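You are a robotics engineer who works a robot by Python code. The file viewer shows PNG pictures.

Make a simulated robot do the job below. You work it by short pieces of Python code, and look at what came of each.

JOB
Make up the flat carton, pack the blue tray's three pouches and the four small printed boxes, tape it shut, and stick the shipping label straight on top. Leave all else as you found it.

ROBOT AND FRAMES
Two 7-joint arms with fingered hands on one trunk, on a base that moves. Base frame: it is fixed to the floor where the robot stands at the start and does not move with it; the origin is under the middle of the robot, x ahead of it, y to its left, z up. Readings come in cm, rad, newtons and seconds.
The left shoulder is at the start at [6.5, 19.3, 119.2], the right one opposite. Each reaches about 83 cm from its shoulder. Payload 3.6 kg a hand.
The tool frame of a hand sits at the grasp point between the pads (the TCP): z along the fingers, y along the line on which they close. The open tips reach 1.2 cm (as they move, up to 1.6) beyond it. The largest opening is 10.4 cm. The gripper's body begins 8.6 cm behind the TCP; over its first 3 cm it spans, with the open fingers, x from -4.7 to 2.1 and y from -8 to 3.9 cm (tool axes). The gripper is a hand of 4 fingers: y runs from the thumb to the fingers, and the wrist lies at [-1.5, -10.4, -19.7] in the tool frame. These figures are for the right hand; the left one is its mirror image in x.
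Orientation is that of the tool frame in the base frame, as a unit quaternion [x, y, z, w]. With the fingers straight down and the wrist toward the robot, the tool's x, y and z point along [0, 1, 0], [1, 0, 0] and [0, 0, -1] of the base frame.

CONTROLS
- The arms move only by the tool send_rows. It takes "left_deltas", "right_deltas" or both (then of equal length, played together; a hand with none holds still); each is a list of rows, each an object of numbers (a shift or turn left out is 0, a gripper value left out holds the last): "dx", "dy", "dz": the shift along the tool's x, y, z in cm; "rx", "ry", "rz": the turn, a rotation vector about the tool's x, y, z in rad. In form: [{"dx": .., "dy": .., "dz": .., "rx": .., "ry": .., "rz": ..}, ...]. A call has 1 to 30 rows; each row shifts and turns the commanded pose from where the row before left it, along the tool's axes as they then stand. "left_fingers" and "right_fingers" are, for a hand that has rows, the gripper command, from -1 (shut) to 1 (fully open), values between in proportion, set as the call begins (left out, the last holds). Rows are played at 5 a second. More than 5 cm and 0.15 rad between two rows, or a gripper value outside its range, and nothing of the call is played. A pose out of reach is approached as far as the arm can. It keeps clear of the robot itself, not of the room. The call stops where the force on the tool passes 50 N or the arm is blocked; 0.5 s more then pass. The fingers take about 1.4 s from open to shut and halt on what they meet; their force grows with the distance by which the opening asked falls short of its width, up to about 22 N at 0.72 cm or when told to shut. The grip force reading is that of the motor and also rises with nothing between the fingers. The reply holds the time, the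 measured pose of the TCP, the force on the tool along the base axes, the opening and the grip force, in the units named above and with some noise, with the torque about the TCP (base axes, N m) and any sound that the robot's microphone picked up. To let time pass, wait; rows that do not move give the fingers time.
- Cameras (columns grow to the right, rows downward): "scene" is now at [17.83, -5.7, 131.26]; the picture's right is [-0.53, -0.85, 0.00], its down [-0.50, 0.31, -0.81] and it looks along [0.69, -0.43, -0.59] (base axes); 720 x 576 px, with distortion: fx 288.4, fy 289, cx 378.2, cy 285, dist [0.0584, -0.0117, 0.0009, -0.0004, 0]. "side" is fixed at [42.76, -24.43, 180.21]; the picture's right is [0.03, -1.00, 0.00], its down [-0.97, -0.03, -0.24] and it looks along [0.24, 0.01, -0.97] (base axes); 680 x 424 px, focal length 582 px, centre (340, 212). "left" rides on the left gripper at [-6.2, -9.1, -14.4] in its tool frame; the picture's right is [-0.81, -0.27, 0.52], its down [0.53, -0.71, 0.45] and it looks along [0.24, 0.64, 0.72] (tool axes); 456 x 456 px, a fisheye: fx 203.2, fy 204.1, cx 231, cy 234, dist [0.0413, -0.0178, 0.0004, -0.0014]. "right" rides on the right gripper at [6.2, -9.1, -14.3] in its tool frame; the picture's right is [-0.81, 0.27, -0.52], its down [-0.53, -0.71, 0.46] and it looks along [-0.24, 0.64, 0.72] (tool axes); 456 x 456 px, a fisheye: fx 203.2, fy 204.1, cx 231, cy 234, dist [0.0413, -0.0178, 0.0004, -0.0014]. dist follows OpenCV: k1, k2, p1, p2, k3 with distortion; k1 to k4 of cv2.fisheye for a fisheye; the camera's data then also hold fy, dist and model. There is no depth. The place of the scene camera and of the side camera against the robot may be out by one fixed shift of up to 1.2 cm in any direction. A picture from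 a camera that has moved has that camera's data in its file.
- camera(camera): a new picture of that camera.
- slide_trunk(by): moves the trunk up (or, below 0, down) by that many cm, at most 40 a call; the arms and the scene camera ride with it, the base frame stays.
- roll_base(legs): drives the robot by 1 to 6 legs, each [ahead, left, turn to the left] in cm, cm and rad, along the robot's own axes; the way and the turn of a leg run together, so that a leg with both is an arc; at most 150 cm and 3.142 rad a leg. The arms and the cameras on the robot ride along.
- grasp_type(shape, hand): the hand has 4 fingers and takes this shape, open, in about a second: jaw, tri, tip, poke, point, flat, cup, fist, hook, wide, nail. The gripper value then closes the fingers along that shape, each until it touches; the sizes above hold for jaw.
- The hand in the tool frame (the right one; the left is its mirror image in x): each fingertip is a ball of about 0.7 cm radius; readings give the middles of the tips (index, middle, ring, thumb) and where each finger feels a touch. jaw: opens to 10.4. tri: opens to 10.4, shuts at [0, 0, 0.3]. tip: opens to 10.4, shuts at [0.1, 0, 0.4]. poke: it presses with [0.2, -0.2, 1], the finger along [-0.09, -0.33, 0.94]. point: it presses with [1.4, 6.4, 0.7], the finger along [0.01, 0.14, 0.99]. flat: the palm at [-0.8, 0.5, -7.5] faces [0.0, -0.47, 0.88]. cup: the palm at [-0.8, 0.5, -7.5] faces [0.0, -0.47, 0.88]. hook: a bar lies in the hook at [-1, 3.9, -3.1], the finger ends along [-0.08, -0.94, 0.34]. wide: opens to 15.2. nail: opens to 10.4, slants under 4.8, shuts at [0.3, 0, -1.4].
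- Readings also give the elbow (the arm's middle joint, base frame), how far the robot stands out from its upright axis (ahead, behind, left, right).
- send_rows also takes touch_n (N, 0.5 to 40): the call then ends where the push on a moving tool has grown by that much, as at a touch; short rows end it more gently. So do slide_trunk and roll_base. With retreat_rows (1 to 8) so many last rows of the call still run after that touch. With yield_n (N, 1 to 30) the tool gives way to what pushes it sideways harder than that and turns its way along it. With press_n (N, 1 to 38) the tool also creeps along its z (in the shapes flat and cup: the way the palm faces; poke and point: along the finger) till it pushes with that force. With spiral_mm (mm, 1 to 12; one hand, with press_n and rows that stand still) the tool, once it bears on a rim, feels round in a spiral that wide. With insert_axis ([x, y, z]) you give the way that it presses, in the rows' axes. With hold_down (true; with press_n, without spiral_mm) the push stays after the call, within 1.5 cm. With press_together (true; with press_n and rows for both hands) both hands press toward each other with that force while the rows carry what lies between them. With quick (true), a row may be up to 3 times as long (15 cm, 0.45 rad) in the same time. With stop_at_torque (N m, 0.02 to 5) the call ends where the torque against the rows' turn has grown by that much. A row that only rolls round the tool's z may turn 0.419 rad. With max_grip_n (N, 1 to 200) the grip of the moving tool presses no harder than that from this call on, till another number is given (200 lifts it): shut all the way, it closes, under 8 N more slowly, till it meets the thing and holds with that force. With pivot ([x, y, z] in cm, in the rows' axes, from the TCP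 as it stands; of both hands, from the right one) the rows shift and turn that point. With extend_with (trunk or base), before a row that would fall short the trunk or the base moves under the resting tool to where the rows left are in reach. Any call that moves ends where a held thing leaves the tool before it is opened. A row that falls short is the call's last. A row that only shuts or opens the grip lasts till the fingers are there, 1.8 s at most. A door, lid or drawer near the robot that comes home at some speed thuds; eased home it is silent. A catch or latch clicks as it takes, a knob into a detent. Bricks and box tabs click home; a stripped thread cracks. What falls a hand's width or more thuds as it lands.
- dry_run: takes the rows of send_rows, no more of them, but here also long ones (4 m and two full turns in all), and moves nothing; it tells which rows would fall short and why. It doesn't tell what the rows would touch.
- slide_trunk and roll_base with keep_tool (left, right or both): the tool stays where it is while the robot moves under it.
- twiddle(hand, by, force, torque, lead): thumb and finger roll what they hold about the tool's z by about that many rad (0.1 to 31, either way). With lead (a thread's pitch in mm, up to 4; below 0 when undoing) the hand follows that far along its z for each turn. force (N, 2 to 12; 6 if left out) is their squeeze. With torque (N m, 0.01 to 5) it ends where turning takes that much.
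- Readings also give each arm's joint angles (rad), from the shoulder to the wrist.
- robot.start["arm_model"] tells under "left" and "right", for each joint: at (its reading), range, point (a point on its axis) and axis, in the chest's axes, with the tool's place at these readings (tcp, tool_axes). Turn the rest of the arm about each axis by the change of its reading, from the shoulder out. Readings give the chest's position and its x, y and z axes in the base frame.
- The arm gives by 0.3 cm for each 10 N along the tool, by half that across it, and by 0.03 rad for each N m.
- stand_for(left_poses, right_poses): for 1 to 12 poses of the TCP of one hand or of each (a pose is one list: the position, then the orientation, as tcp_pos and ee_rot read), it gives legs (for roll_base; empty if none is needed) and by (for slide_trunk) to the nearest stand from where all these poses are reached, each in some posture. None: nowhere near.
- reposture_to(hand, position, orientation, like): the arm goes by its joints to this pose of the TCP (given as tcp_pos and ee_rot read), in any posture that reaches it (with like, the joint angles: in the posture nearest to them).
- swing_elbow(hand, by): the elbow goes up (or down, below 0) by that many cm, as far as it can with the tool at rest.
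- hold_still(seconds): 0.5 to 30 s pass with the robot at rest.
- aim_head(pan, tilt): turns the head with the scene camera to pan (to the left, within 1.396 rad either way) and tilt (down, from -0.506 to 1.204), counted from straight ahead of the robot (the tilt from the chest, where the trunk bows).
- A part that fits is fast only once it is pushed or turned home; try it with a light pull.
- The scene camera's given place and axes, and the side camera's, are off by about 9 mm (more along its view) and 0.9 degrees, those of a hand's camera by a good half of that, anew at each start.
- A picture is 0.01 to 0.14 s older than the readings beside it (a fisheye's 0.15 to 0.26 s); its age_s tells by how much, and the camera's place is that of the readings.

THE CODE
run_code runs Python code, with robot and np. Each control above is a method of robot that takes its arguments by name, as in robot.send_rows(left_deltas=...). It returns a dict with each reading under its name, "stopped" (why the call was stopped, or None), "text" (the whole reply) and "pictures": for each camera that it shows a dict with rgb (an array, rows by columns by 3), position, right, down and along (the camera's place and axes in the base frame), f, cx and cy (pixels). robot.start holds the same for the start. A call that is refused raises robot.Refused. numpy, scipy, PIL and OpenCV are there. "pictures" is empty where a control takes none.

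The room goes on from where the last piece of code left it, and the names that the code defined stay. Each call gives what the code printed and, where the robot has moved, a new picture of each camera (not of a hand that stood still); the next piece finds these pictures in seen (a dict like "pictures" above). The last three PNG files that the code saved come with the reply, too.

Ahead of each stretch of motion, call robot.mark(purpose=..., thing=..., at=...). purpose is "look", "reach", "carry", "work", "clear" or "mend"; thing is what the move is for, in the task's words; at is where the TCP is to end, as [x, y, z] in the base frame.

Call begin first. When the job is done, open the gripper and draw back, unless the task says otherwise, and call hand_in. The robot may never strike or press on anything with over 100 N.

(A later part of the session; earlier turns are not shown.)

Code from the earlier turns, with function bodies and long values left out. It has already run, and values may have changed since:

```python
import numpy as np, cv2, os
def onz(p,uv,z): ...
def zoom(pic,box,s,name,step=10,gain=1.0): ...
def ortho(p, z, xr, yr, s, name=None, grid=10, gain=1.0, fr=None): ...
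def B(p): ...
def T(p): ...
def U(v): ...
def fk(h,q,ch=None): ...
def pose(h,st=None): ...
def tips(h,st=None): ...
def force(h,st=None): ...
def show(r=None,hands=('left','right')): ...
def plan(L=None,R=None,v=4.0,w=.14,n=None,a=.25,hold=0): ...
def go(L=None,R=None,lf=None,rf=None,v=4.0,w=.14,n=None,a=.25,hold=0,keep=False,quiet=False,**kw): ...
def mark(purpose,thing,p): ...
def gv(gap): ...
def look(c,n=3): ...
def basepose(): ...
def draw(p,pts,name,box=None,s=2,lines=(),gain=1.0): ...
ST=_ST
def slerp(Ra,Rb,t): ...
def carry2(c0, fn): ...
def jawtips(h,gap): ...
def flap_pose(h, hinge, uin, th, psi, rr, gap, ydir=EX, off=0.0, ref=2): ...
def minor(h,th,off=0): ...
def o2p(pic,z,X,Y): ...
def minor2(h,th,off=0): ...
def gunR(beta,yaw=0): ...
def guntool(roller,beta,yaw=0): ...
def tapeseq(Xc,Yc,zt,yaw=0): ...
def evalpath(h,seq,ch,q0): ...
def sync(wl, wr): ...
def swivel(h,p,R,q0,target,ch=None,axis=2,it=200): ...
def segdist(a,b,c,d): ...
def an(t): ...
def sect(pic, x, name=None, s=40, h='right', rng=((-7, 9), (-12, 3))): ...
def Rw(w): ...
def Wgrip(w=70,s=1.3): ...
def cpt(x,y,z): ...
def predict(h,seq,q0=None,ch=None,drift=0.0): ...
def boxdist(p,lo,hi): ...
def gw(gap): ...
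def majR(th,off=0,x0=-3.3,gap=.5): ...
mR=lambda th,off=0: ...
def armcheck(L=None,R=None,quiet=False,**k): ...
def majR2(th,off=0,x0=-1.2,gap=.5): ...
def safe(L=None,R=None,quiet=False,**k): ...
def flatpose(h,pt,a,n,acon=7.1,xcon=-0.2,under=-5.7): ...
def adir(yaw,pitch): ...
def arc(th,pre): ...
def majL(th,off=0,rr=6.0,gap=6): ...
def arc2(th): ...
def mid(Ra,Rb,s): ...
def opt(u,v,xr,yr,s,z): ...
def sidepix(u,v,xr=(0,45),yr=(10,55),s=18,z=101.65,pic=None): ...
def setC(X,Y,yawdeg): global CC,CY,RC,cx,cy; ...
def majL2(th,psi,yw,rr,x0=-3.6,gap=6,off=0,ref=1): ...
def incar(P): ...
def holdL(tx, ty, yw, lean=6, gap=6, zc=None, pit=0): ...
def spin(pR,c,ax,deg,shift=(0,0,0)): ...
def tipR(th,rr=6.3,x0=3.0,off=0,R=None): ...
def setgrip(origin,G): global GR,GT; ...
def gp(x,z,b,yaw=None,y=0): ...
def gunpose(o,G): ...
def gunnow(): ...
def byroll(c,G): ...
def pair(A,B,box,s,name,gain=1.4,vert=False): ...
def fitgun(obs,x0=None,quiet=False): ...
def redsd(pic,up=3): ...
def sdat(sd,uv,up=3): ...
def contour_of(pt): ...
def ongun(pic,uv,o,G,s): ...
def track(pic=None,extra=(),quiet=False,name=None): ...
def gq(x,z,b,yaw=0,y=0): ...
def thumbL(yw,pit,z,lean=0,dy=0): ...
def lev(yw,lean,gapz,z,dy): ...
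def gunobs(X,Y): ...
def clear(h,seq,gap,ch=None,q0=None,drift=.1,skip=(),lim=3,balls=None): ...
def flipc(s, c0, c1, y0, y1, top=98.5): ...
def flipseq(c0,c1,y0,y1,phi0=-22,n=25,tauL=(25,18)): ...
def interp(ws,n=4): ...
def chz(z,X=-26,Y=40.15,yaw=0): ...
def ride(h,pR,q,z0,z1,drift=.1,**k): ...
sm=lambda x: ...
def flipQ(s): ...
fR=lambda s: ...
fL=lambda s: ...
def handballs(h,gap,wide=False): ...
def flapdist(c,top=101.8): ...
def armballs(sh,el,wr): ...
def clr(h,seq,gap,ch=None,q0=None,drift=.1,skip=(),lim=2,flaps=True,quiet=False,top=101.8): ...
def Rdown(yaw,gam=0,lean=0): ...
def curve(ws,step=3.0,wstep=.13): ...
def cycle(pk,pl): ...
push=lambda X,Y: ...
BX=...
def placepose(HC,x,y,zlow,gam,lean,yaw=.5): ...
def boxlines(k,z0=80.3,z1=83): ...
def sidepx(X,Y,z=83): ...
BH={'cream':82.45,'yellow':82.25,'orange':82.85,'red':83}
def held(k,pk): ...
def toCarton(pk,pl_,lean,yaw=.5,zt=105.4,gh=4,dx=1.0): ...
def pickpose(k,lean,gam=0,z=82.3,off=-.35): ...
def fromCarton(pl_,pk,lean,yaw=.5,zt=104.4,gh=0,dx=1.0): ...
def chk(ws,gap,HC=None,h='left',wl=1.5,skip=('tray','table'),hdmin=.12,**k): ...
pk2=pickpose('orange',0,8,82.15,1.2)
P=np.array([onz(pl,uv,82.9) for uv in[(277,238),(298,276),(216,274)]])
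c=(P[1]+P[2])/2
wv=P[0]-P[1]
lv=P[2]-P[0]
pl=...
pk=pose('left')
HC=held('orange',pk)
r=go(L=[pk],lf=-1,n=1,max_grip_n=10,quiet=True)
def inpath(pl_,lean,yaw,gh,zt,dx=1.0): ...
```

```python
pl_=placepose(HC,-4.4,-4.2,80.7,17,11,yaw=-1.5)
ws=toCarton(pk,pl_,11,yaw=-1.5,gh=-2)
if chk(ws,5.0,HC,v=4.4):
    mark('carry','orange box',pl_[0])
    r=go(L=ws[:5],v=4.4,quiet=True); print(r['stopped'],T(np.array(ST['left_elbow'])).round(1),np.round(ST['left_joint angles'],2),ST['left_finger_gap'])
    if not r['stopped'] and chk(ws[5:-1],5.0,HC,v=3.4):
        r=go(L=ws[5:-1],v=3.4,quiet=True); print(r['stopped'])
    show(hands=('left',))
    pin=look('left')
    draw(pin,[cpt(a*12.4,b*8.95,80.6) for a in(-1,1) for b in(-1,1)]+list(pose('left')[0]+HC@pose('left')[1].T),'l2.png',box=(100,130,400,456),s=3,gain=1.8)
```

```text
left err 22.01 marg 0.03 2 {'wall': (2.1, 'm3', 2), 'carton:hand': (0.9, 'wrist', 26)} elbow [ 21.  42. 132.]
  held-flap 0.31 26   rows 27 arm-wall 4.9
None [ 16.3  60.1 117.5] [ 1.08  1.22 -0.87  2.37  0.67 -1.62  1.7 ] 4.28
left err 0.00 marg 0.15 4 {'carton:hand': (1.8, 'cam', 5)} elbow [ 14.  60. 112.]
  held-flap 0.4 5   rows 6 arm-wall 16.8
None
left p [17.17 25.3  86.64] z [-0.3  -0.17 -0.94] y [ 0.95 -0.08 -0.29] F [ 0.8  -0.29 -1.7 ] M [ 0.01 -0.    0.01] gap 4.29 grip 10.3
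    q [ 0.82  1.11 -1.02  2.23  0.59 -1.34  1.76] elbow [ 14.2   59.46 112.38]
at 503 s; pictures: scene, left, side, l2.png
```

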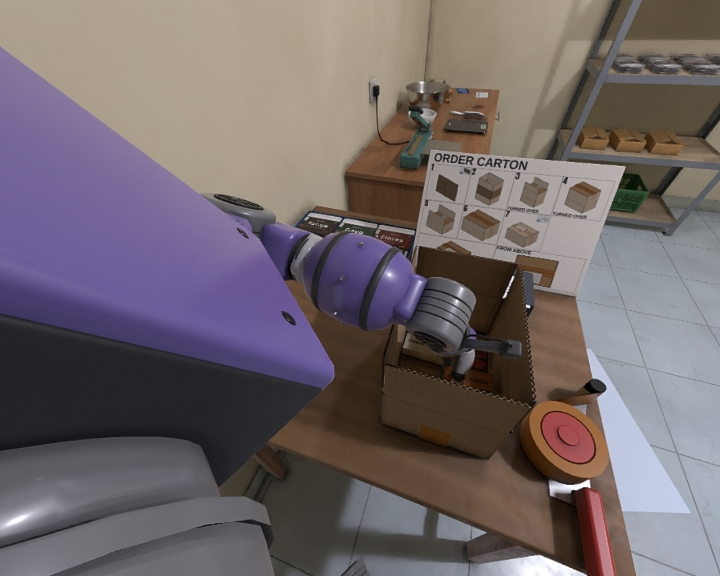

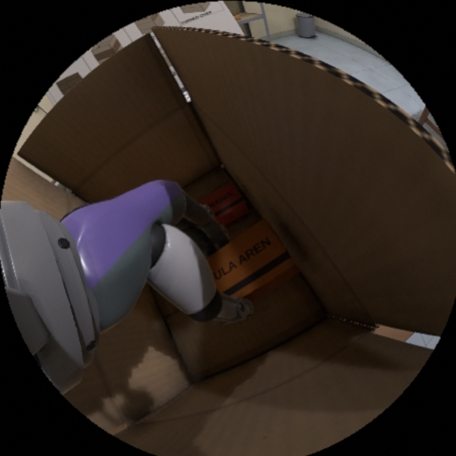

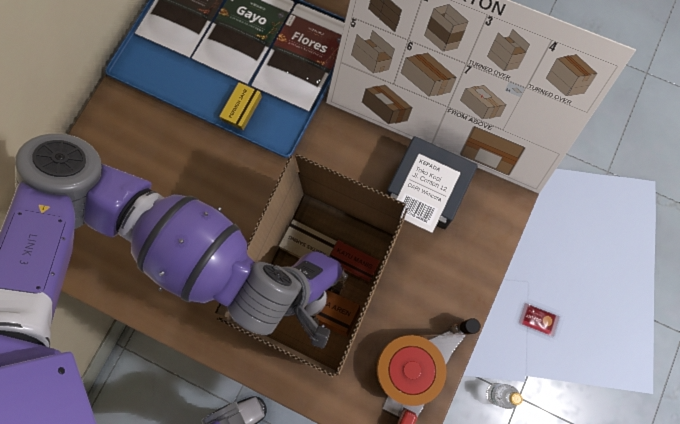

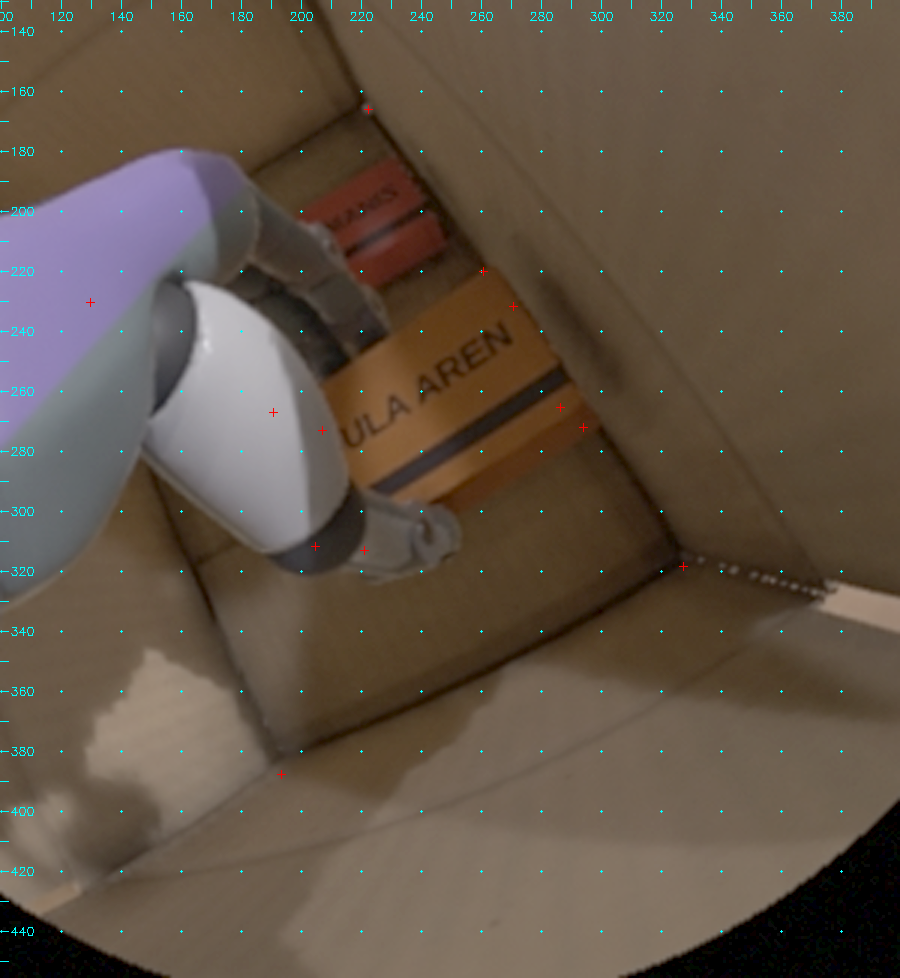

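```python
rows,seq=plan(L=[pl_],v=1.0)
for d in (0,.3): clr('left',seq['left'],6,skip=('tray','table'),drift=d,lim=5)
for lean in (-15,-10,-5):
  for gam in (0,6):
    BX['yellow']=(42.95,55.8,-90,4.45,7.8)
    pk2=pickpose('yellow',lean,gam,81.75,-.6)
    w2=fromCarton(pl_,pk2,11,-1.5,gh=-2)
    print(lean,gam); print(chk([pl_]+w2+[pk2],6.3,None,v=4.8,w=.145))
```

```text
left err 0.00 marg 0.3 4 {'carton:hand': (0.9, 'wrist', 3), 'carton:arm': (0.4, 'fneck', 3)} elbow [ 13.  59. 111.]
left err 0.00 marg 0.3 4 {'carton:hand': (0.9, 'wrist', 3), 'carton:arm': (0.3, 'fneck', 3)} elbow [ 13.  59. 110.]
-15 0
left err 0.29 marg 0.03 5 {'wall': (6.8, 'elbow', 16), 'carton:hand': (0.9, 'cam', 1), 'carton:arm': (0.5, 'fneck', 1)} elbow [ 15.  62. 116.]
  rows 26 arm-wall 6.8
True
-15 6
left err 0.01 marg 0.14 4 {'wall': (7.3, 'elbow', 16), 'carton:hand': (0.9, 'cam', 1), 'carton:arm': (0.5, 'fneck', 1)} elbow [ 14.  63. 118.]
  rows 26 arm-wall 7.3
True
-10 0
left err 0.01 marg 0.03 5 {'wall': (6.9, 'elbow', 16), 'carton:hand': (0.9, 'cam', 1), 'carton:arm': (0.5, 'fneck', 1)} elbow [ 16.  58. 115.]
  rows 26 arm-wall 6.9
True
-10 6
left err 0.01 marg 0.14 4 {'wall': (7.3, 'elbow', 16), 'carton:hand': (0.9, 'cam', 1), 'carton:arm': (0.5, 'fneck', 1)} elbow [ 15.  61. 117.]
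  rows 26 arm-wall 7.3
True
-5 0
left err 1.42 marg 0.08 4 {'wall': (7.0, 'elbow', 15), 'carton:hand': (0.9, 'cam', 1), 'carton:arm': (0.5, 'fneck', 1)} elbow [ 16.  58. 114.]
  rows 25 arm-wall 7.0
25 rows: left hand would fall short: row 25 (row 25: the arm is stretched; short by 1.1 cm and 0.0 rad; the last pose is in reach with the trunk moved by -15.0 cm; with extend_with the robot looks for a place from which the rows are in reach)
left fingertips at the last pose, as now bent (base frame): [[85.7, -5.9, 81.6], [87.2, -6.5, 81.7], [88.7, -7.1, 82.3], [88.7, -0.5, 81.7]]
False
-5 6
left err 0.01 marg 0.14 4 {'wall': (7.3, 'elbow', 15), 'carton:hand': (0.9, 'cam', 1), 'carton:arm': (0.5, 'fneck', 1)} elbow [ 17.  56. 114.]
  rows 26 arm-wall 7.3
True
at 503 s; pictures: scene, side
```

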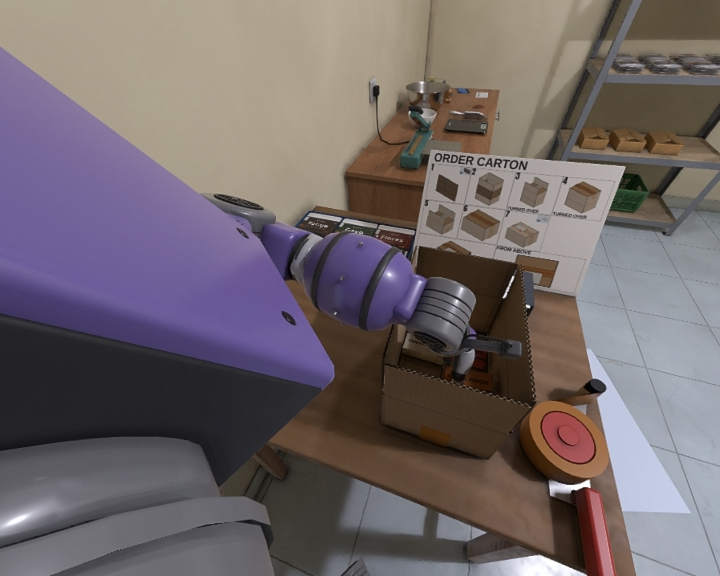

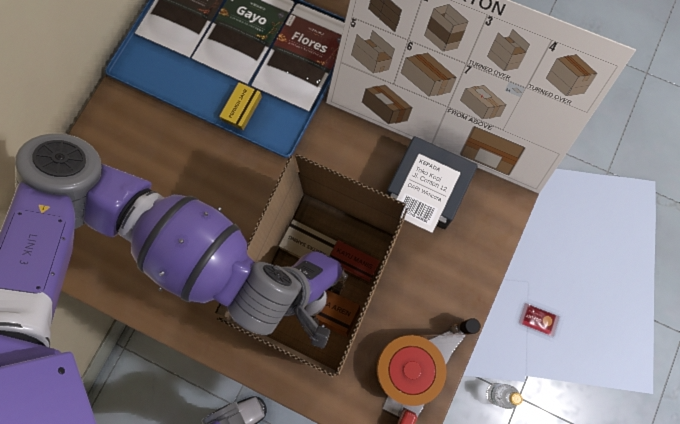

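```python
r=go(L=[pl_],v=1.5,quiet=True,touch_n=3); print(r['stopped'],force('left'),pose('left')[0],[k for k in r if 'leant' in k])
mark('clear','orange box',cpt(5,-3,101))
r=go(L=[pose('left')],lf=gv(6.3),n=2,quiet=True); print(r['stopped'],ST['left_finger_gap'])
pl1=pl_
pk2=pickpose('yellow',-10,7,81.7,-.6)
w2=fromCarton(pl1,pk2,11,-1.5,gh=-2)
if chk(w2,6.3,None,v=4.6):
    r=go(L=w2[:3],v=4.2,quiet=True); print(r['stopped'])
    if not r['stopped'] and chk(w2[3:],6.4,None,v=4.6):
        mark('reach','yellow box',pk2[0])
        r=go(L=w2[3:],v=4.6,quiet=True); print(r['stopped'])
show(hands=('left',))
pl=look('left'); draw(pl,list(tips('left')),'l.png',box=(150,180,370,370),s=5,lines=boxlines('yellow',z1=82.25),gain=1.3)
```

```text
None [ 0.17 -0.14  0.1 ] [16.36 25.17 83.79] ['the left forearm leant on something, up to 19 N']
None 6.42
left err 0.01 marg 0.14 4 {'wall': (7.4, 'elbow', 15), 'carton:hand': (1.0, 'cam', 0), 'carton:arm': (1.4, 'fneck', 0)} elbow [ 14.  63. 120.]
  rows 24 arm-wall 7.4
None
left err 0.01 marg 0.13 4 {'wall': (7.4, 'elbow', 9), 'carton:hand': (1.5, 'mid', 3)} elbow [ 14.  64. 120.]
  rows 18 arm-wall 7.3
None
left p [42.39 55.8  86.18] z [ 0.18  0.12 -0.98] y [ 0.02 -0.99 -0.12] F [-0.61  0.38 -0.9 ] M [0.01 0.04 0.02] gap 6.42 grip 0.1
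    q [ 1.08  1.38 -1.3   0.88  2.45 -0.94 -1.87] elbow [ 14.5   63.61 120.08]
at 511 s; pictures: scene, left, side, l.png
```

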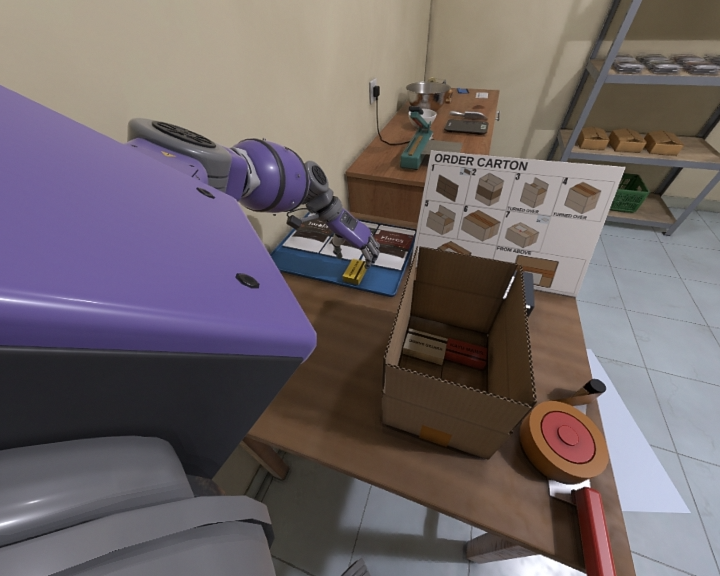

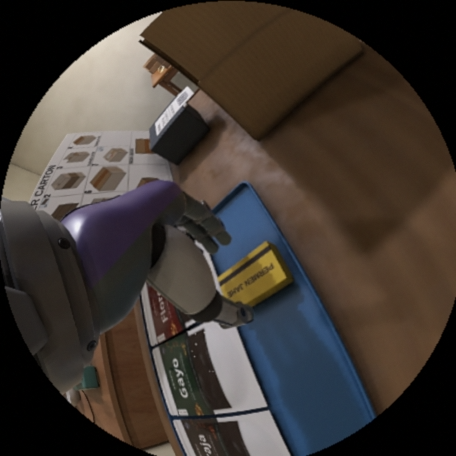

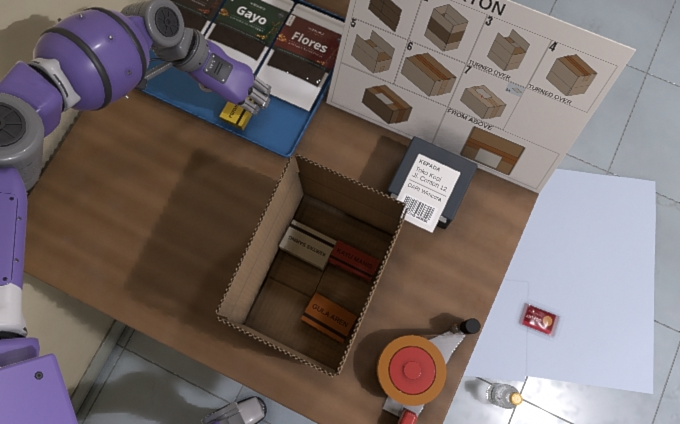

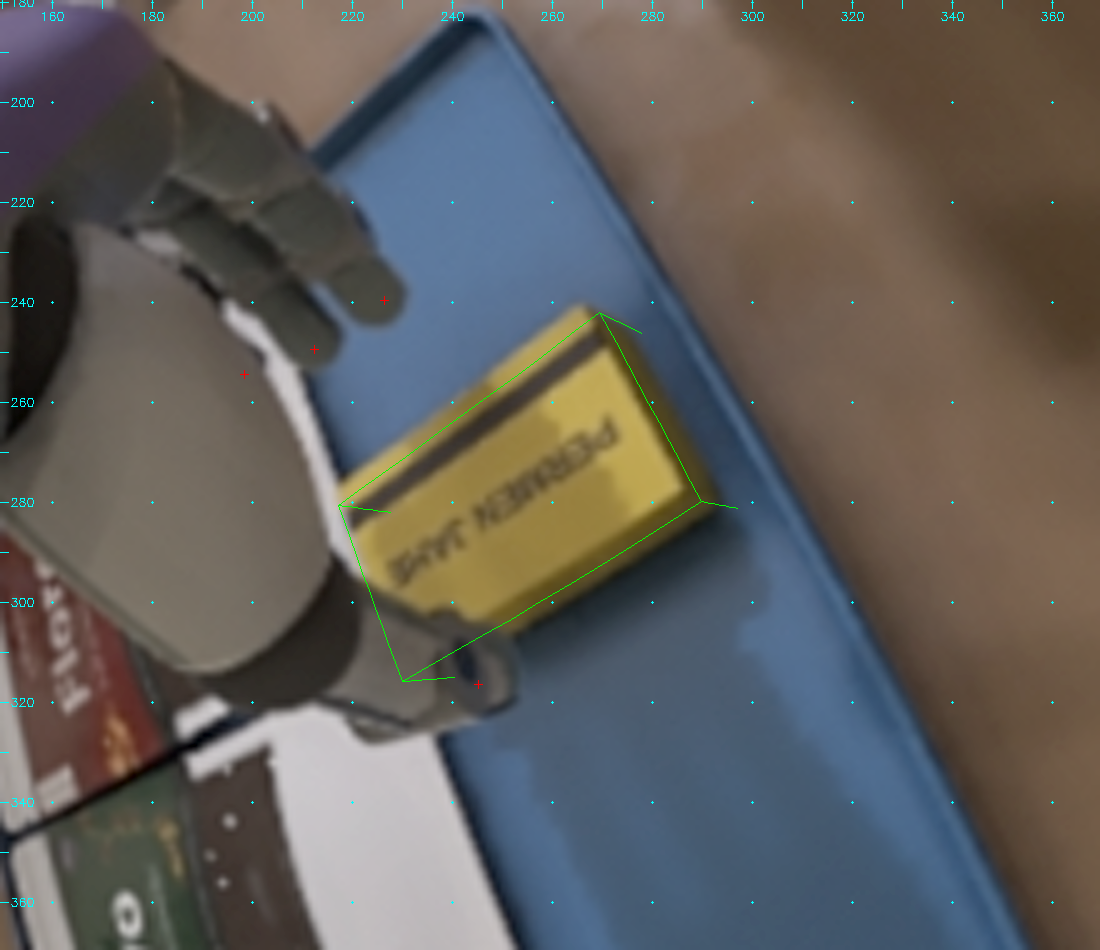

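```python
def armballs(sh,el,wr):
    u=U(el-wr); v=U(sh-el)
    return [('fneck',wr+u*5,4.7),('fore',wr+u*11.5,6.9),('fore2',wr+u*20,4.5),('elbow',el,5.8),('upper',el+v*10,4.8),('upper2',el+v*20,4.8)]
P=np.array([onz(pl,uv,82.3) for uv in[(267,240.5),(286,277),(217,276)]]); print(P.round(2))
c=(P[1]+P[2])/2; wv=P[0]-P[1]; lv=P[2]-P[0]; yw=float(np.degrees(np.arctan2(-lv[0],lv[1]))); print(c,np.linalg.norm(wv),np.linalg.norm(lv),yw)
BX['yellow']=(c[0],c[1],yw,np.linalg.norm(wv),np.linalg.norm(lv))
pk=pickpose('yellow',-10,6,81.9,-.6); print(pk[0])
if chk([pk],6.4,None,v=2.2) and np.linalg.norm(pk[0]-pk2[0])<.8:
    r=go(L=[pk],v=2.0,quiet=True,touch_n=3); print(r['stopped']); print(tips('left').round(2))
    if not r['stopped']:
        r=go(L=[pk],lf=-1,n=4,max_grip_n=10,quiet=True); show(hands=('left',)); print(tips('left').round(2),ST.get('left_touch'))
        pl=look('left'); draw(pl,list(tips('left')),'l.png',box=(150,180,370,370),s=5,lines=boxlines('yellow',z1=82.3),gain=1.3)
ps=look('side'); ortho(ps,83.2,(5,36),(16,42),24,'o.png',grid=2,gain=1.8);
```

```text
[[39.18 53.3  82.3 ]
 [39.23 57.62 82.3 ]
 [46.61 53.11 82.3 ]]
[42.92 55.37 82.3 ] 4.323980971806814 7.428217551073126 -91.43406804634604
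[42.32 55.38 81.9 ]
left err 0.00 marg 0.33 5 {} elbow [ 15.  61. 116.]
  rows 2 arm-wall 12.9
stopped in row 3 (left hand): the force on the tool changed by as much as was asked; the commanded pose now lies on the row's line, as far along as the tool got
[[41.82 51.58 81.33]
 [43.57 51.61 81.65]
 [45.01 51.39 82.28]
 [42.48 59.38 82.34]]
at 514 s; pictures: scene, left, side, o.png
```

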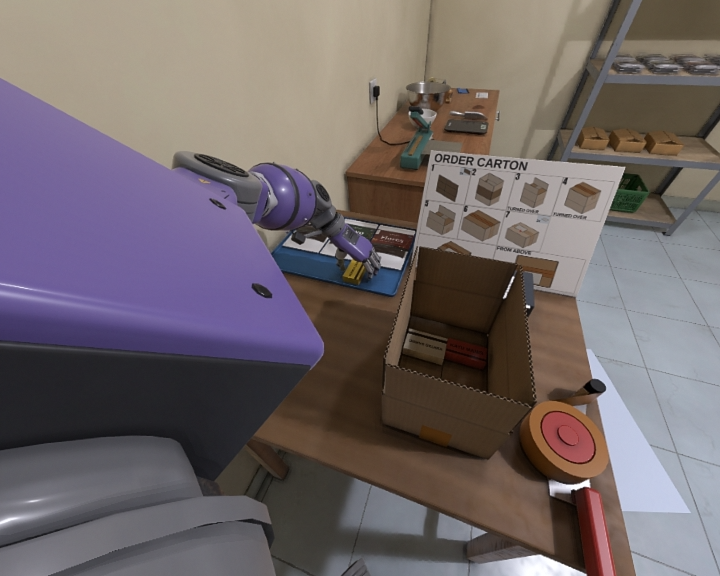

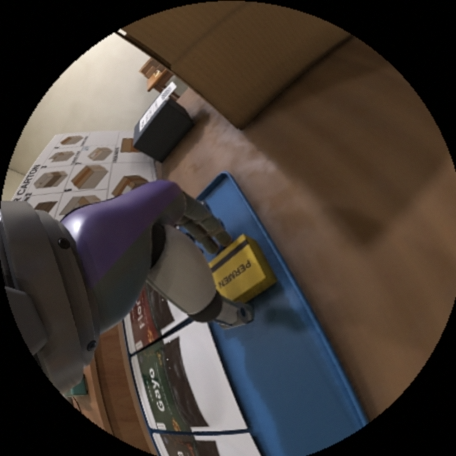

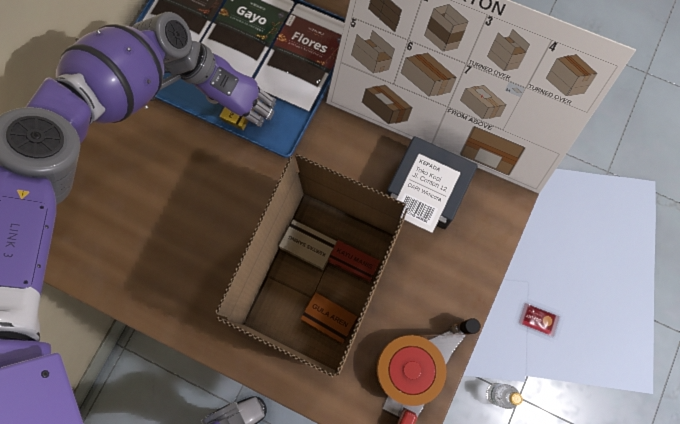

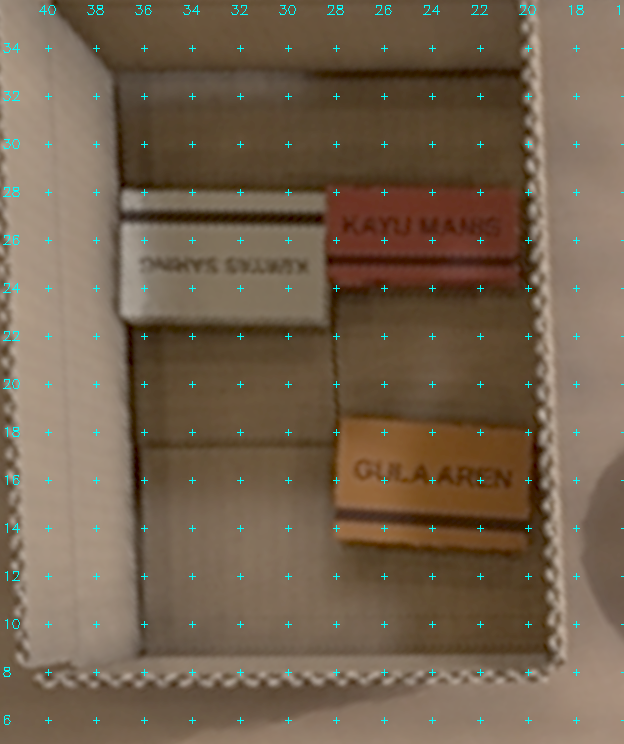

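```python
show(hands=('left',)); print(ST.get('left_touch'))
pk=pickpose('yellow',-10,0.5,81.85,-.6)
print((pk[0]+jawtips('left',6.4)@pk[1].T).round(2))
if chk([pk],6.4,None,v=1):
    r=go(L=[pk],n=2,quiet=True); print(r['stopped'],force('left')); print(tips('left').round(2))
    if not r['stopped']:
        r=go(L=[pk],lf=-1,n=4,max_grip_n=10,quiet=True); show(hands=('left',)); print(tips('left').round(2),ST.get('left_touch'))
        pl=look('left'); draw(pl,list(tips('left')),'l.png',box=(150,180,370,370),s=5,lines=boxlines('yellow',z1=82.3),gain=1.3)
```

```text
left p [42.4  55.35 82.21] z [ 0.18  0.1  -0.98] y [-0.  -1.  -0.1] F [0.78 0.69 0.2 ] M [-0.05 -0.   -0.01] gap 6.42 grip 0.1
    q [ 1.01  1.25 -1.26  0.69  2.52 -0.99 -2.  ] elbow [ 15.16  61.03 116.63]
[[-0.98, 4.1, 1.12], None, None, None]
[[41.7  51.5  81.38]
 [43.38 51.46 81.61]
 [44.94 51.32 82.3 ]
 [42.45 59.38 81.65]]
left err 0.00 marg 0.27 5 {} elbow [ 16.  58. 114.]
  rows 1 arm-wall 13.2
None [0.23 0.22 1.1 ]
[[41.51 51.48 81.16]
 [43.26 51.51 81.47]
 [44.7  51.31 82.11]
 [42.33 59.32 81.49]]
left p [42.34 55.46 81.95] z [ 0.18  0.   -0.98] y [-0.02 -1.   -0.01] F [0.06 0.36 1.2 ] M [-0.03 -0.01  0.  ] gap 4.03 grip 7.1
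    q [ 1.01  1.13 -1.2   0.42  2.59 -1.17 -2.15] elbow [ 15.4   58.69 114.34]
[[41.73 53.08 81.47]
 [43.4  53.02 81.7 ]
 [44.96 53.19 82.31]
 [42.5  58.82 81.72]] [[-0.6, 1.83, 0.43], None, [2.81, 1.55, 0.09], [0.01, -2.84, 0.31]]
at 516 s; pictures: scene, left, side, l.png
```

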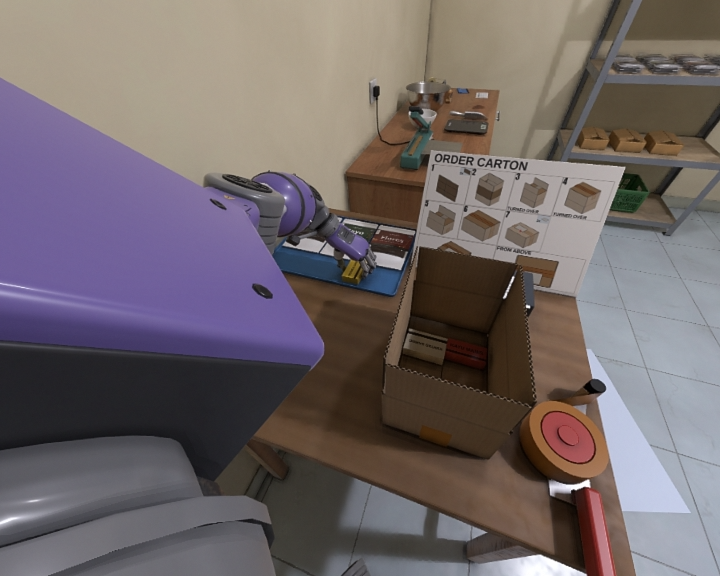

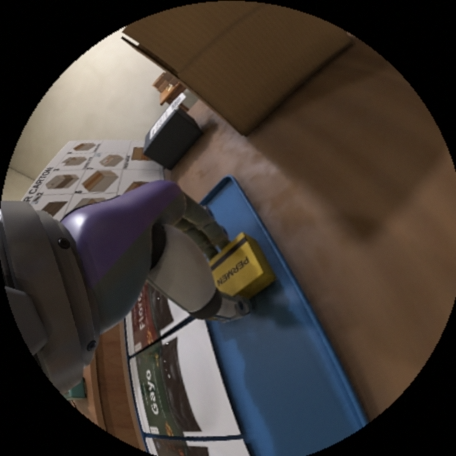

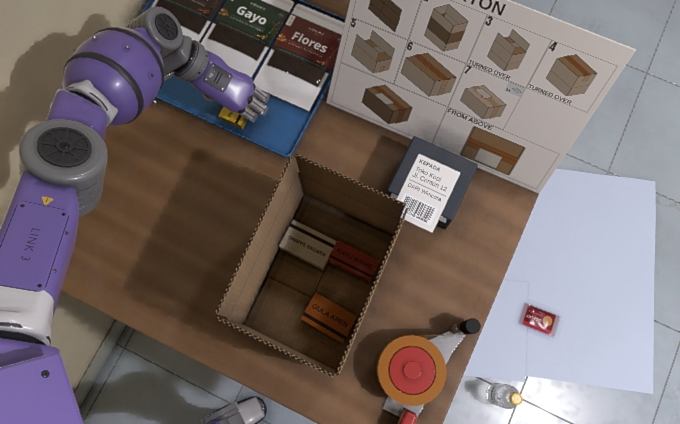

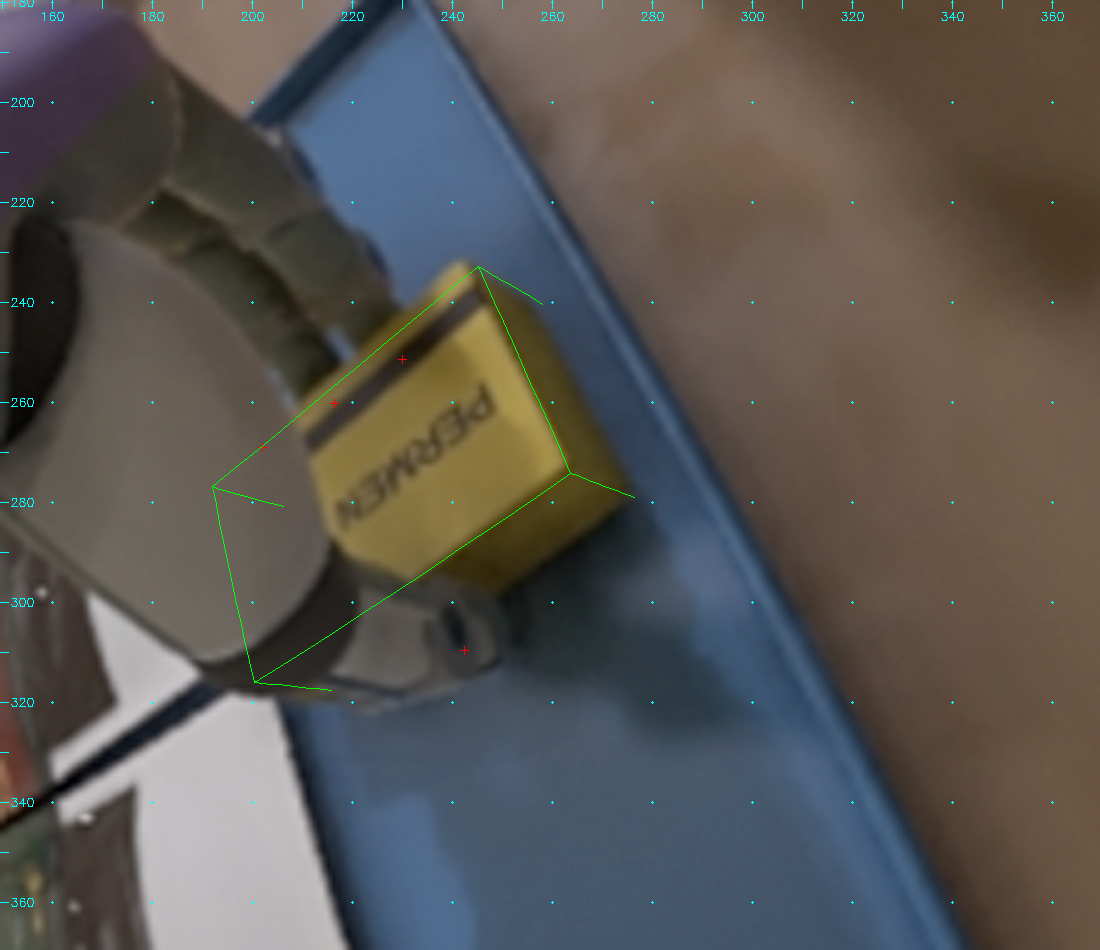

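```python
pk=pose('left'); BH['yellow']=82.35; HC=held('yellow',pk)
for x,gam,lean in ((-4.0,15,-10),(-4.0,15,-6),(-3.6,13,-10)):
    pl_=placepose(HC,x,4.0,80.6,gam,lean,yaw=1)
    ws=toCarton(pk,pl_,lean,yaw=1,gh=-2)
    print(x,gam,lean,pl_[0].round(1),chk(ws,5.8,HC,v=4.4))
    rows,seq=plan(L=ws,v=4.4); pr_=predict('left',seq['left']); print([int(x[2][2]) for x in pr_])
    for ez in (115,120,125):
        q0,pts=swivel('left',*pl_,pr_[-1][0],ez); b=clr('left',[pl_],5.8,q0=q0,drift=0,quiet=True)[1]; print('   ',pts[3].round(),b['carton:arm'],q0.round(2))
```

```text
left err 0.87 marg 0.03 6 {'wall': (8.4, 'elbow', 9), 'carton:hand': (-0.1, 'wrist', 32), 'carton:arm': (-1.4, 'fore', 32)} elbow [ 13.  58. 109.]
  held-flap 1.09 32   rows 33 arm-wall 8.4
-4.0 15 -10 [16.6 31.6 82.8] False
[115, 116, 117, 119, 121, 122, 124, 126, 127, 129, 131, 134, 138, 136, 136, 135, 134, 132, 126, 118, 115, 115, 116, 115, 114, 113, 112, 111, 110, 109, 109, 109, 108]
    [ 17.  56. 115.] (0.3, 'fore', 0) [ 1.23  1.07 -1.61  2.15  0.64 -1.54  1.91]
    [ 20.  52. 120.] (1.8, 'fneck', 0) [ 1.66  1.   -2.11  2.15  0.73 -1.39  2.1 ]
    [ 21.  47. 125.] (3.0, 'fneck', 0) [ 1.96  0.83 -2.51  2.15  0.8  -1.21  2.29]
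left err 32.61 marg 0.03 2 {'wall': (8.4, 'elbow', 9), 'carton:hand': (0.2, 'wrist', 32)} elbow [ 21.  42. 133.]
  held-flap 1.07 32   rows 33 arm-wall 8.4
-4.0 15 -6 [16.6 31.7 83. ] True
[115, 116, 117, 119, 121, 122, 124, 126, 127, 129, 130, 133, 138, 144, 146, 146, 146, 145, 145, 145, 145, 146, 146, 145, 144, 142, 140, 139, 137, 135, 134, 133, 133]
    [ 21.  42. 133.] (4.7, 'fneck', 0) [-0.85  2.54  0.02  2.36  2.83  0.89  0.03]
    [ 21.  42. 133.] (4.7, 'fneck', 0) [-0.85  2.54  0.02  2.36  2.83  0.89  0.03]
    [ 21.  42. 133.] (4.7, 'fneck', 0) [-0.85  2.54  0.02  2.36  2.83  0.89  0.03]
left err 0.87 marg 0.03 6 {'wall': (8.4, 'elbow', 9), 'carton:hand': (-0.5, 'wrist', 32), 'carton:arm': (-1.6, 'fore', 32)} elbow [ 13.  58. 109.]
  held-flap 1.1 32   rows 33 arm-wall 8.4
-3.6 13 -10 [16.9 31.6 82.7] False
[115, 116, 117, 119, 121, 122, 124, 126, 127, 129, 131, 133, 138, 136, 136, 135, 134, 132, 127, 118, 115, 115, 116, 115, 114, 113, 112, 111, 110, 109, 109, 108, 108]
    [ 17.  55. 115.] (0.2, 'fore', 0) [ 1.24  1.06 -1.63  2.15  0.6  -1.55  1.93]
    [ 20.  52. 120.] (1.6, 'fneck', 0) [ 1.66  0.99 -2.13  2.15  0.69 -1.41  2.12]
    [ 21.  47. 125.] (2.9, 'fneck', 0) [ 1.95  0.82 -2.52  2.15  0.76 -1.23  2.33]
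at 516 s; pictures: scene, side
```

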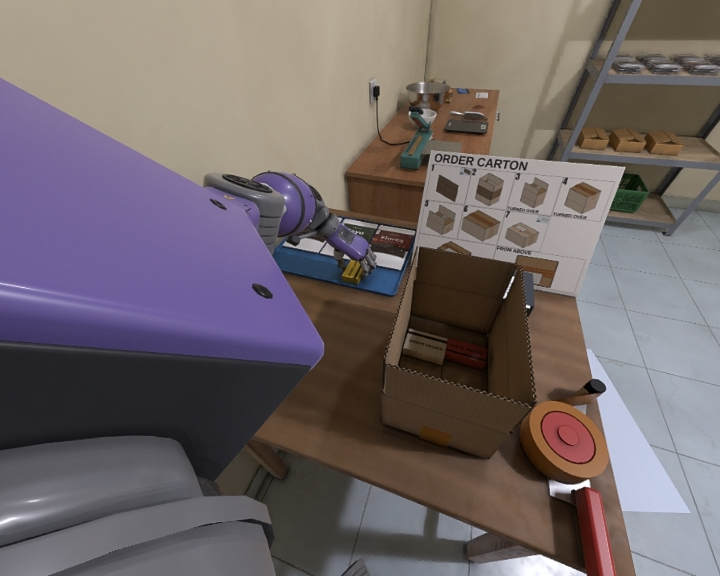

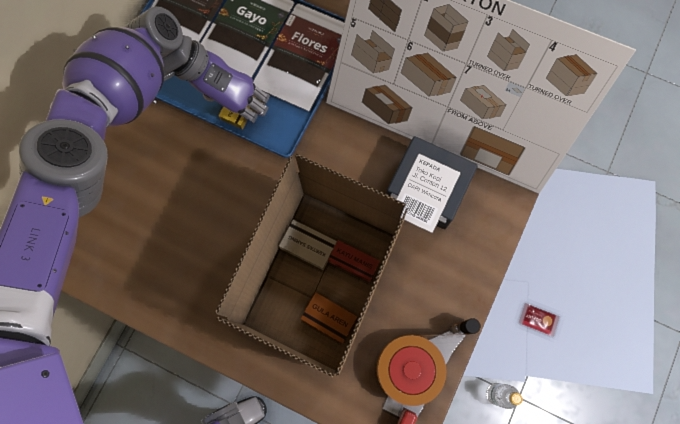

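```python
pl_=placepose(HC,-3.8,4.0,80.6,17,-7,yaw=1)
ws=toCarton(pk,pl_,-7,yaw=1,gh=-2)
if chk(ws[:5],4.6,HC,v=4.4):
    mark('carry','yellow box',pl_[0])
    r=go(L=ws[:5],v=4.4,quiet=True); print(r['stopped'],T(np.array(ST['left_elbow'])).round(1),np.round(ST['left_joint angles'],2),ST['left_finger_gap'],[k for k in r if 'leant' in k])
    print(chk(ws[5:],5.8,HC,v=3.4))
    rows,seq=plan(L=ws[5:],v=3.4)
    for ez in (120,125,130):
        q0,pts=swivel('left',*pose('left'),np.array(ST['left_joint angles']),ez); print(pts[3].round(),q0.round(2),end=' '); b=clr('left',seq['left'],5.8,q0=q0,drift=0,lim=4,skip=('tray','table'))
```

```text
left err 33.28 marg 0.03 2 {'wall': (8.4, 'elbow', 9)} elbow [ 15.  48. 145.]
  held-flap 1.57 19   rows 26 arm-wall 8.4
None [ 18.2  53.6 137. ] [-0.49  2.19  0.43  2.36  0.94 -1.3   2.11] 3.66 []
left err 0.00 marg 0.07 1 {'carton:hand': (1.0, 'wrist', 6)} elbow [ 21.  47. 127.]
  held-flap 1.06 6   rows 7 arm-wall 23.7
True
[ 18.  58. 127.] [-1.12  1.9   1.21  2.36  0.83 -1.64  1.84] left err 0.05 marg 0.03 1 {'carton:hand': (1.0, 'wrist', 6), 'carton:arm': (3.0, 'fneck', 6)} elbow [ 21.  48. 126.]
[ 18.  58. 127.] [-1.12  1.9   1.21  2.36  0.83 -1.64  1.84] left err 0.05 marg 0.03 1 {'carton:hand': (1.0, 'wrist', 6), 'carton:arm': (3.0, 'fneck', 6)} elbow [ 21.  48. 126.]
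[ 18.  57. 130.] [-0.82  1.96  0.86  2.36  0.87 -1.54  1.92] left err 0.05 marg 0.03 1 {'carton:hand': (1.0, 'wrist', 6), 'carton:arm': (3.0, 'fneck', 6)} elbow [ 21.  48. 126.]
at 522 s; pictures: scene, left, side
```

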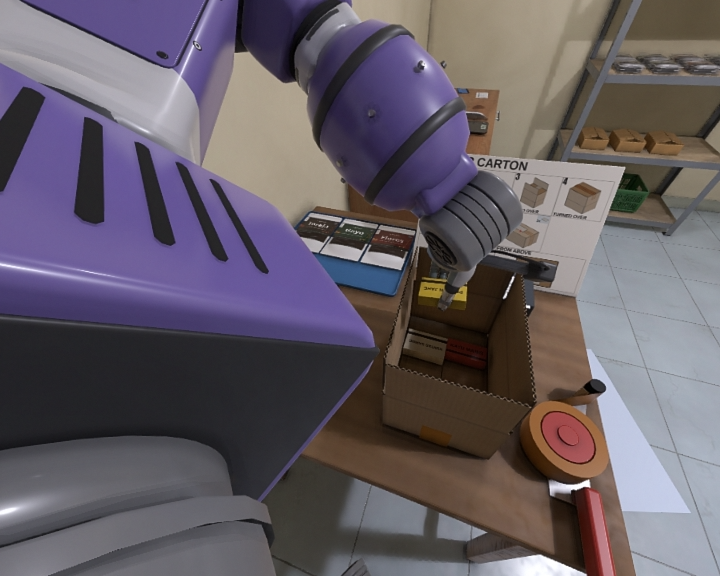

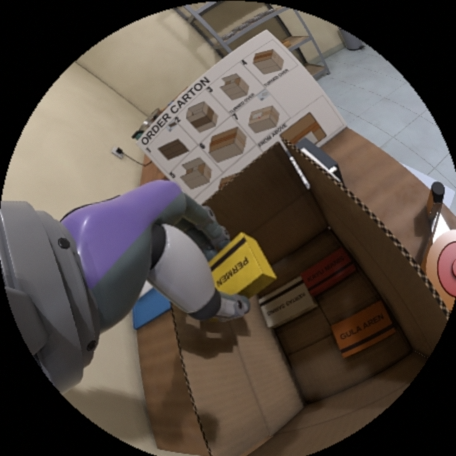

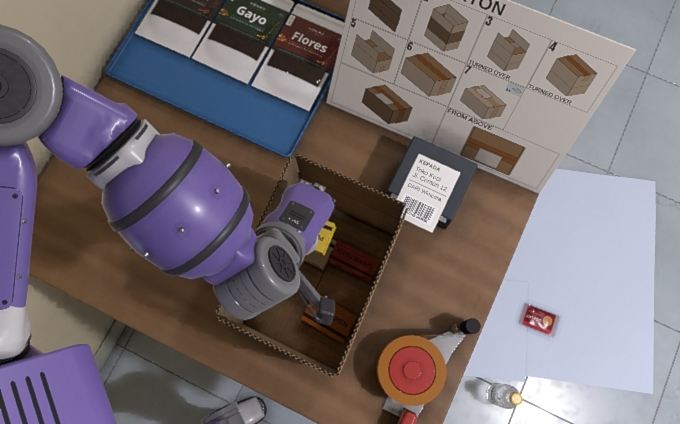

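```python
pin=look('left')
draw(pin,list(pose('left')[0]+HC@pose('left')[1].T),'l2.png',box=(170,200,320,340),s=5,gain=1.3)
r=go(L=ws[5:-1],v=3.4,quiet=True); print(r['stopped'],[k for k in r if 'leant' in k])
if not r['stopped']:
    r=go(L=[pl_],v=1.5,quiet=True,touch_n=3); print(r['stopped'],force('left'),pose('left')[0],[k for k in r if 'leant' in k])
show(hands=('left',))
```

```text
None []
None [-0.09 -0.04 -0.7 ] [17.05 31.73 82.85] []
left p [17.05 31.73 82.85] z [-0.3   0.11 -0.95] y [ 0.95  0.05 -0.29] F [-0.09 -0.04 -0.7 ] M [-0.    0.01 -0.02] gap 3.77 grip 10.7
    q [-1.08  2.33  0.5   2.15  0.81 -1.06  2.33] elbow [ 21.56  46.94 127.14]
at 525 s; pictures: scene, left, side, l2.png
```

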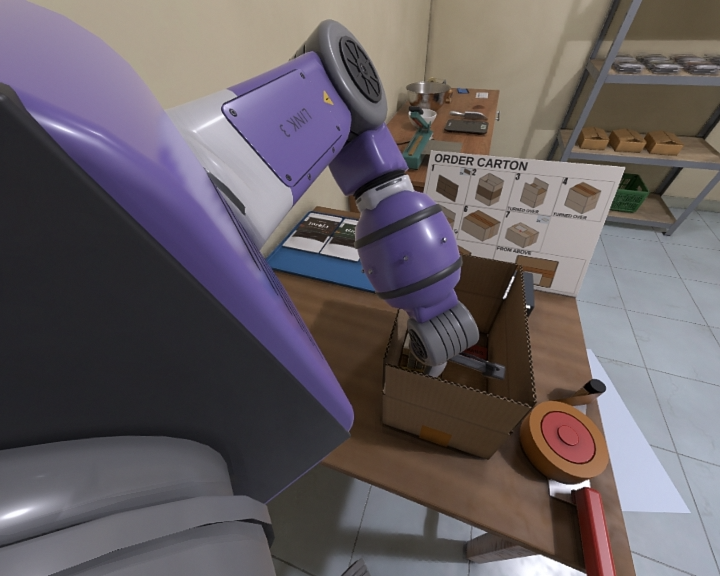

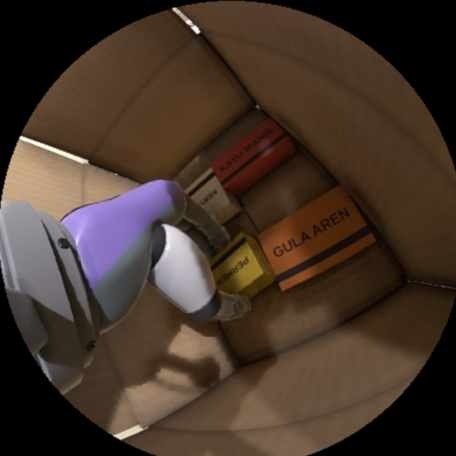

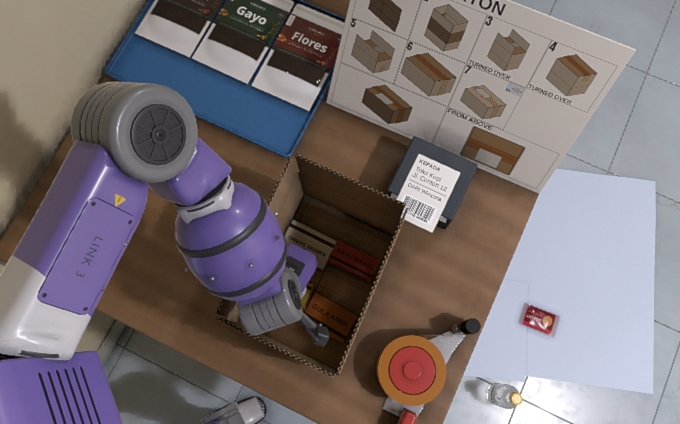

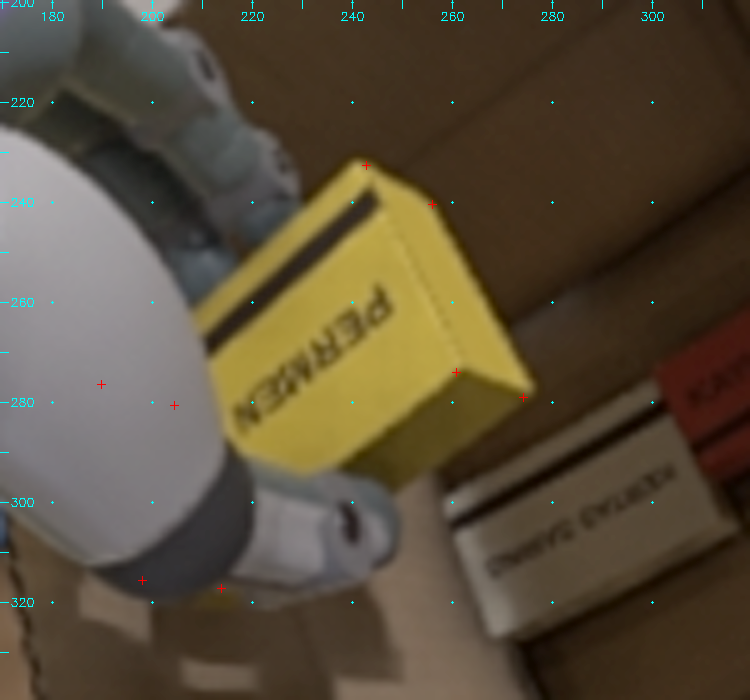

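```python
pr=look('right'); zoom(pr,(0,0,456,456),2,'r.png',step=0)
print(ST['stands out'],ST['trunk travel left (down, up)'],basepose())
bp,bh=basepose()
for z in (126,120,117,115,112,110):
    ch=chz(z,bp[0],bp[1],np.degrees(bh)); sh=fk('left',np.array(ST['left_joint angles']),ch)[2][1]
    out=[]
    for nm,p,R in [('dragF',(53,50.2,83.3),Rdown(-90,0,-15)),('dragG',(53,63,83.3),Rdown(-90,0,-20)),('dragT',(52.5,73.5,83.3),Rdown(0,0,0)),('pick',(46.5,51.3,81.3),Rdown(-90,0,2)),('hi',(20,28.4,107),Rdown(-90,10,2)),('put',(18.3,28.4,87),Rdown(-90,17,2))]:
        w=np.array(p)+R@[1.5,-10.4,-19.7]; out.append((nm,round(float(np.linalg.norm(w-sh)),1)))
    print(z,sh.round(1),out)
q=np.array(ST['left_joint angles']); 
for q4 in (0.035,.4,2.36,2.513):
    q[3]=q4; pts=fk('left',q)[2]; print(q4,np.linalg.norm(pts[5]-pts[1]).round(1),pts[1].round(1))
```

```text
[42.9, 26.0, 48.6, 56.7] [-48.3, 5.3] (array([-25.4 ,  32.04]), np.float64(-0.6831583455054064))
126 [-10.3  44.6 125.4] [('dragF', 65.8), ('dragG', 68.7), ('dragT', 64.6), ('pick', 66.1), ('hi', 34.0), ('put', 37.0)]
120 [ -8.4  43.  119.1] [('dragF', 62.5), ('dragG', 65.9), ('dragT', 61.9), ('pick', 62.7), ('hi', 32.9), ('put', 32.5)]
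117 [ -7.5  42.3 116. ] [('dragF', 61.2), ('dragG', 64.8), ('dragT', 60.8), ('pick', 61.3), ('hi', 32.9), ('put', 30.5)]
115 [ -6.9  41.8 113.9] [('dragF', 60.4), ('dragG', 64.1), ('dragT', 60.2), ('pick', 60.4), ('hi', 33.1), ('put', 29.4)]
112 [ -6.1  41.2 110.8] [('dragF', 59.3), ('dragG', 63.3), ('dragT', 59.4), ('pick', 59.3), ('hi', 33.8), ('put', 28.1)]
110 [ -5.6  40.8 108.7] [('dragF', 58.7), ('dragG', 62.8), ('dragT', 59.0), ('pick', 58.7), ('hi', 34.4), ('put', 27.4)]
0.035 60.1 [ -9.8  44.2 125.9]
0.4 60.0 [ -9.8  44.2 125.9]
2.36 28.3 [ -9.8  44.2 125.9]
2.513 24.2 [ -9.8  44.2 125.9]
at 525 s; pictures: r.png
```

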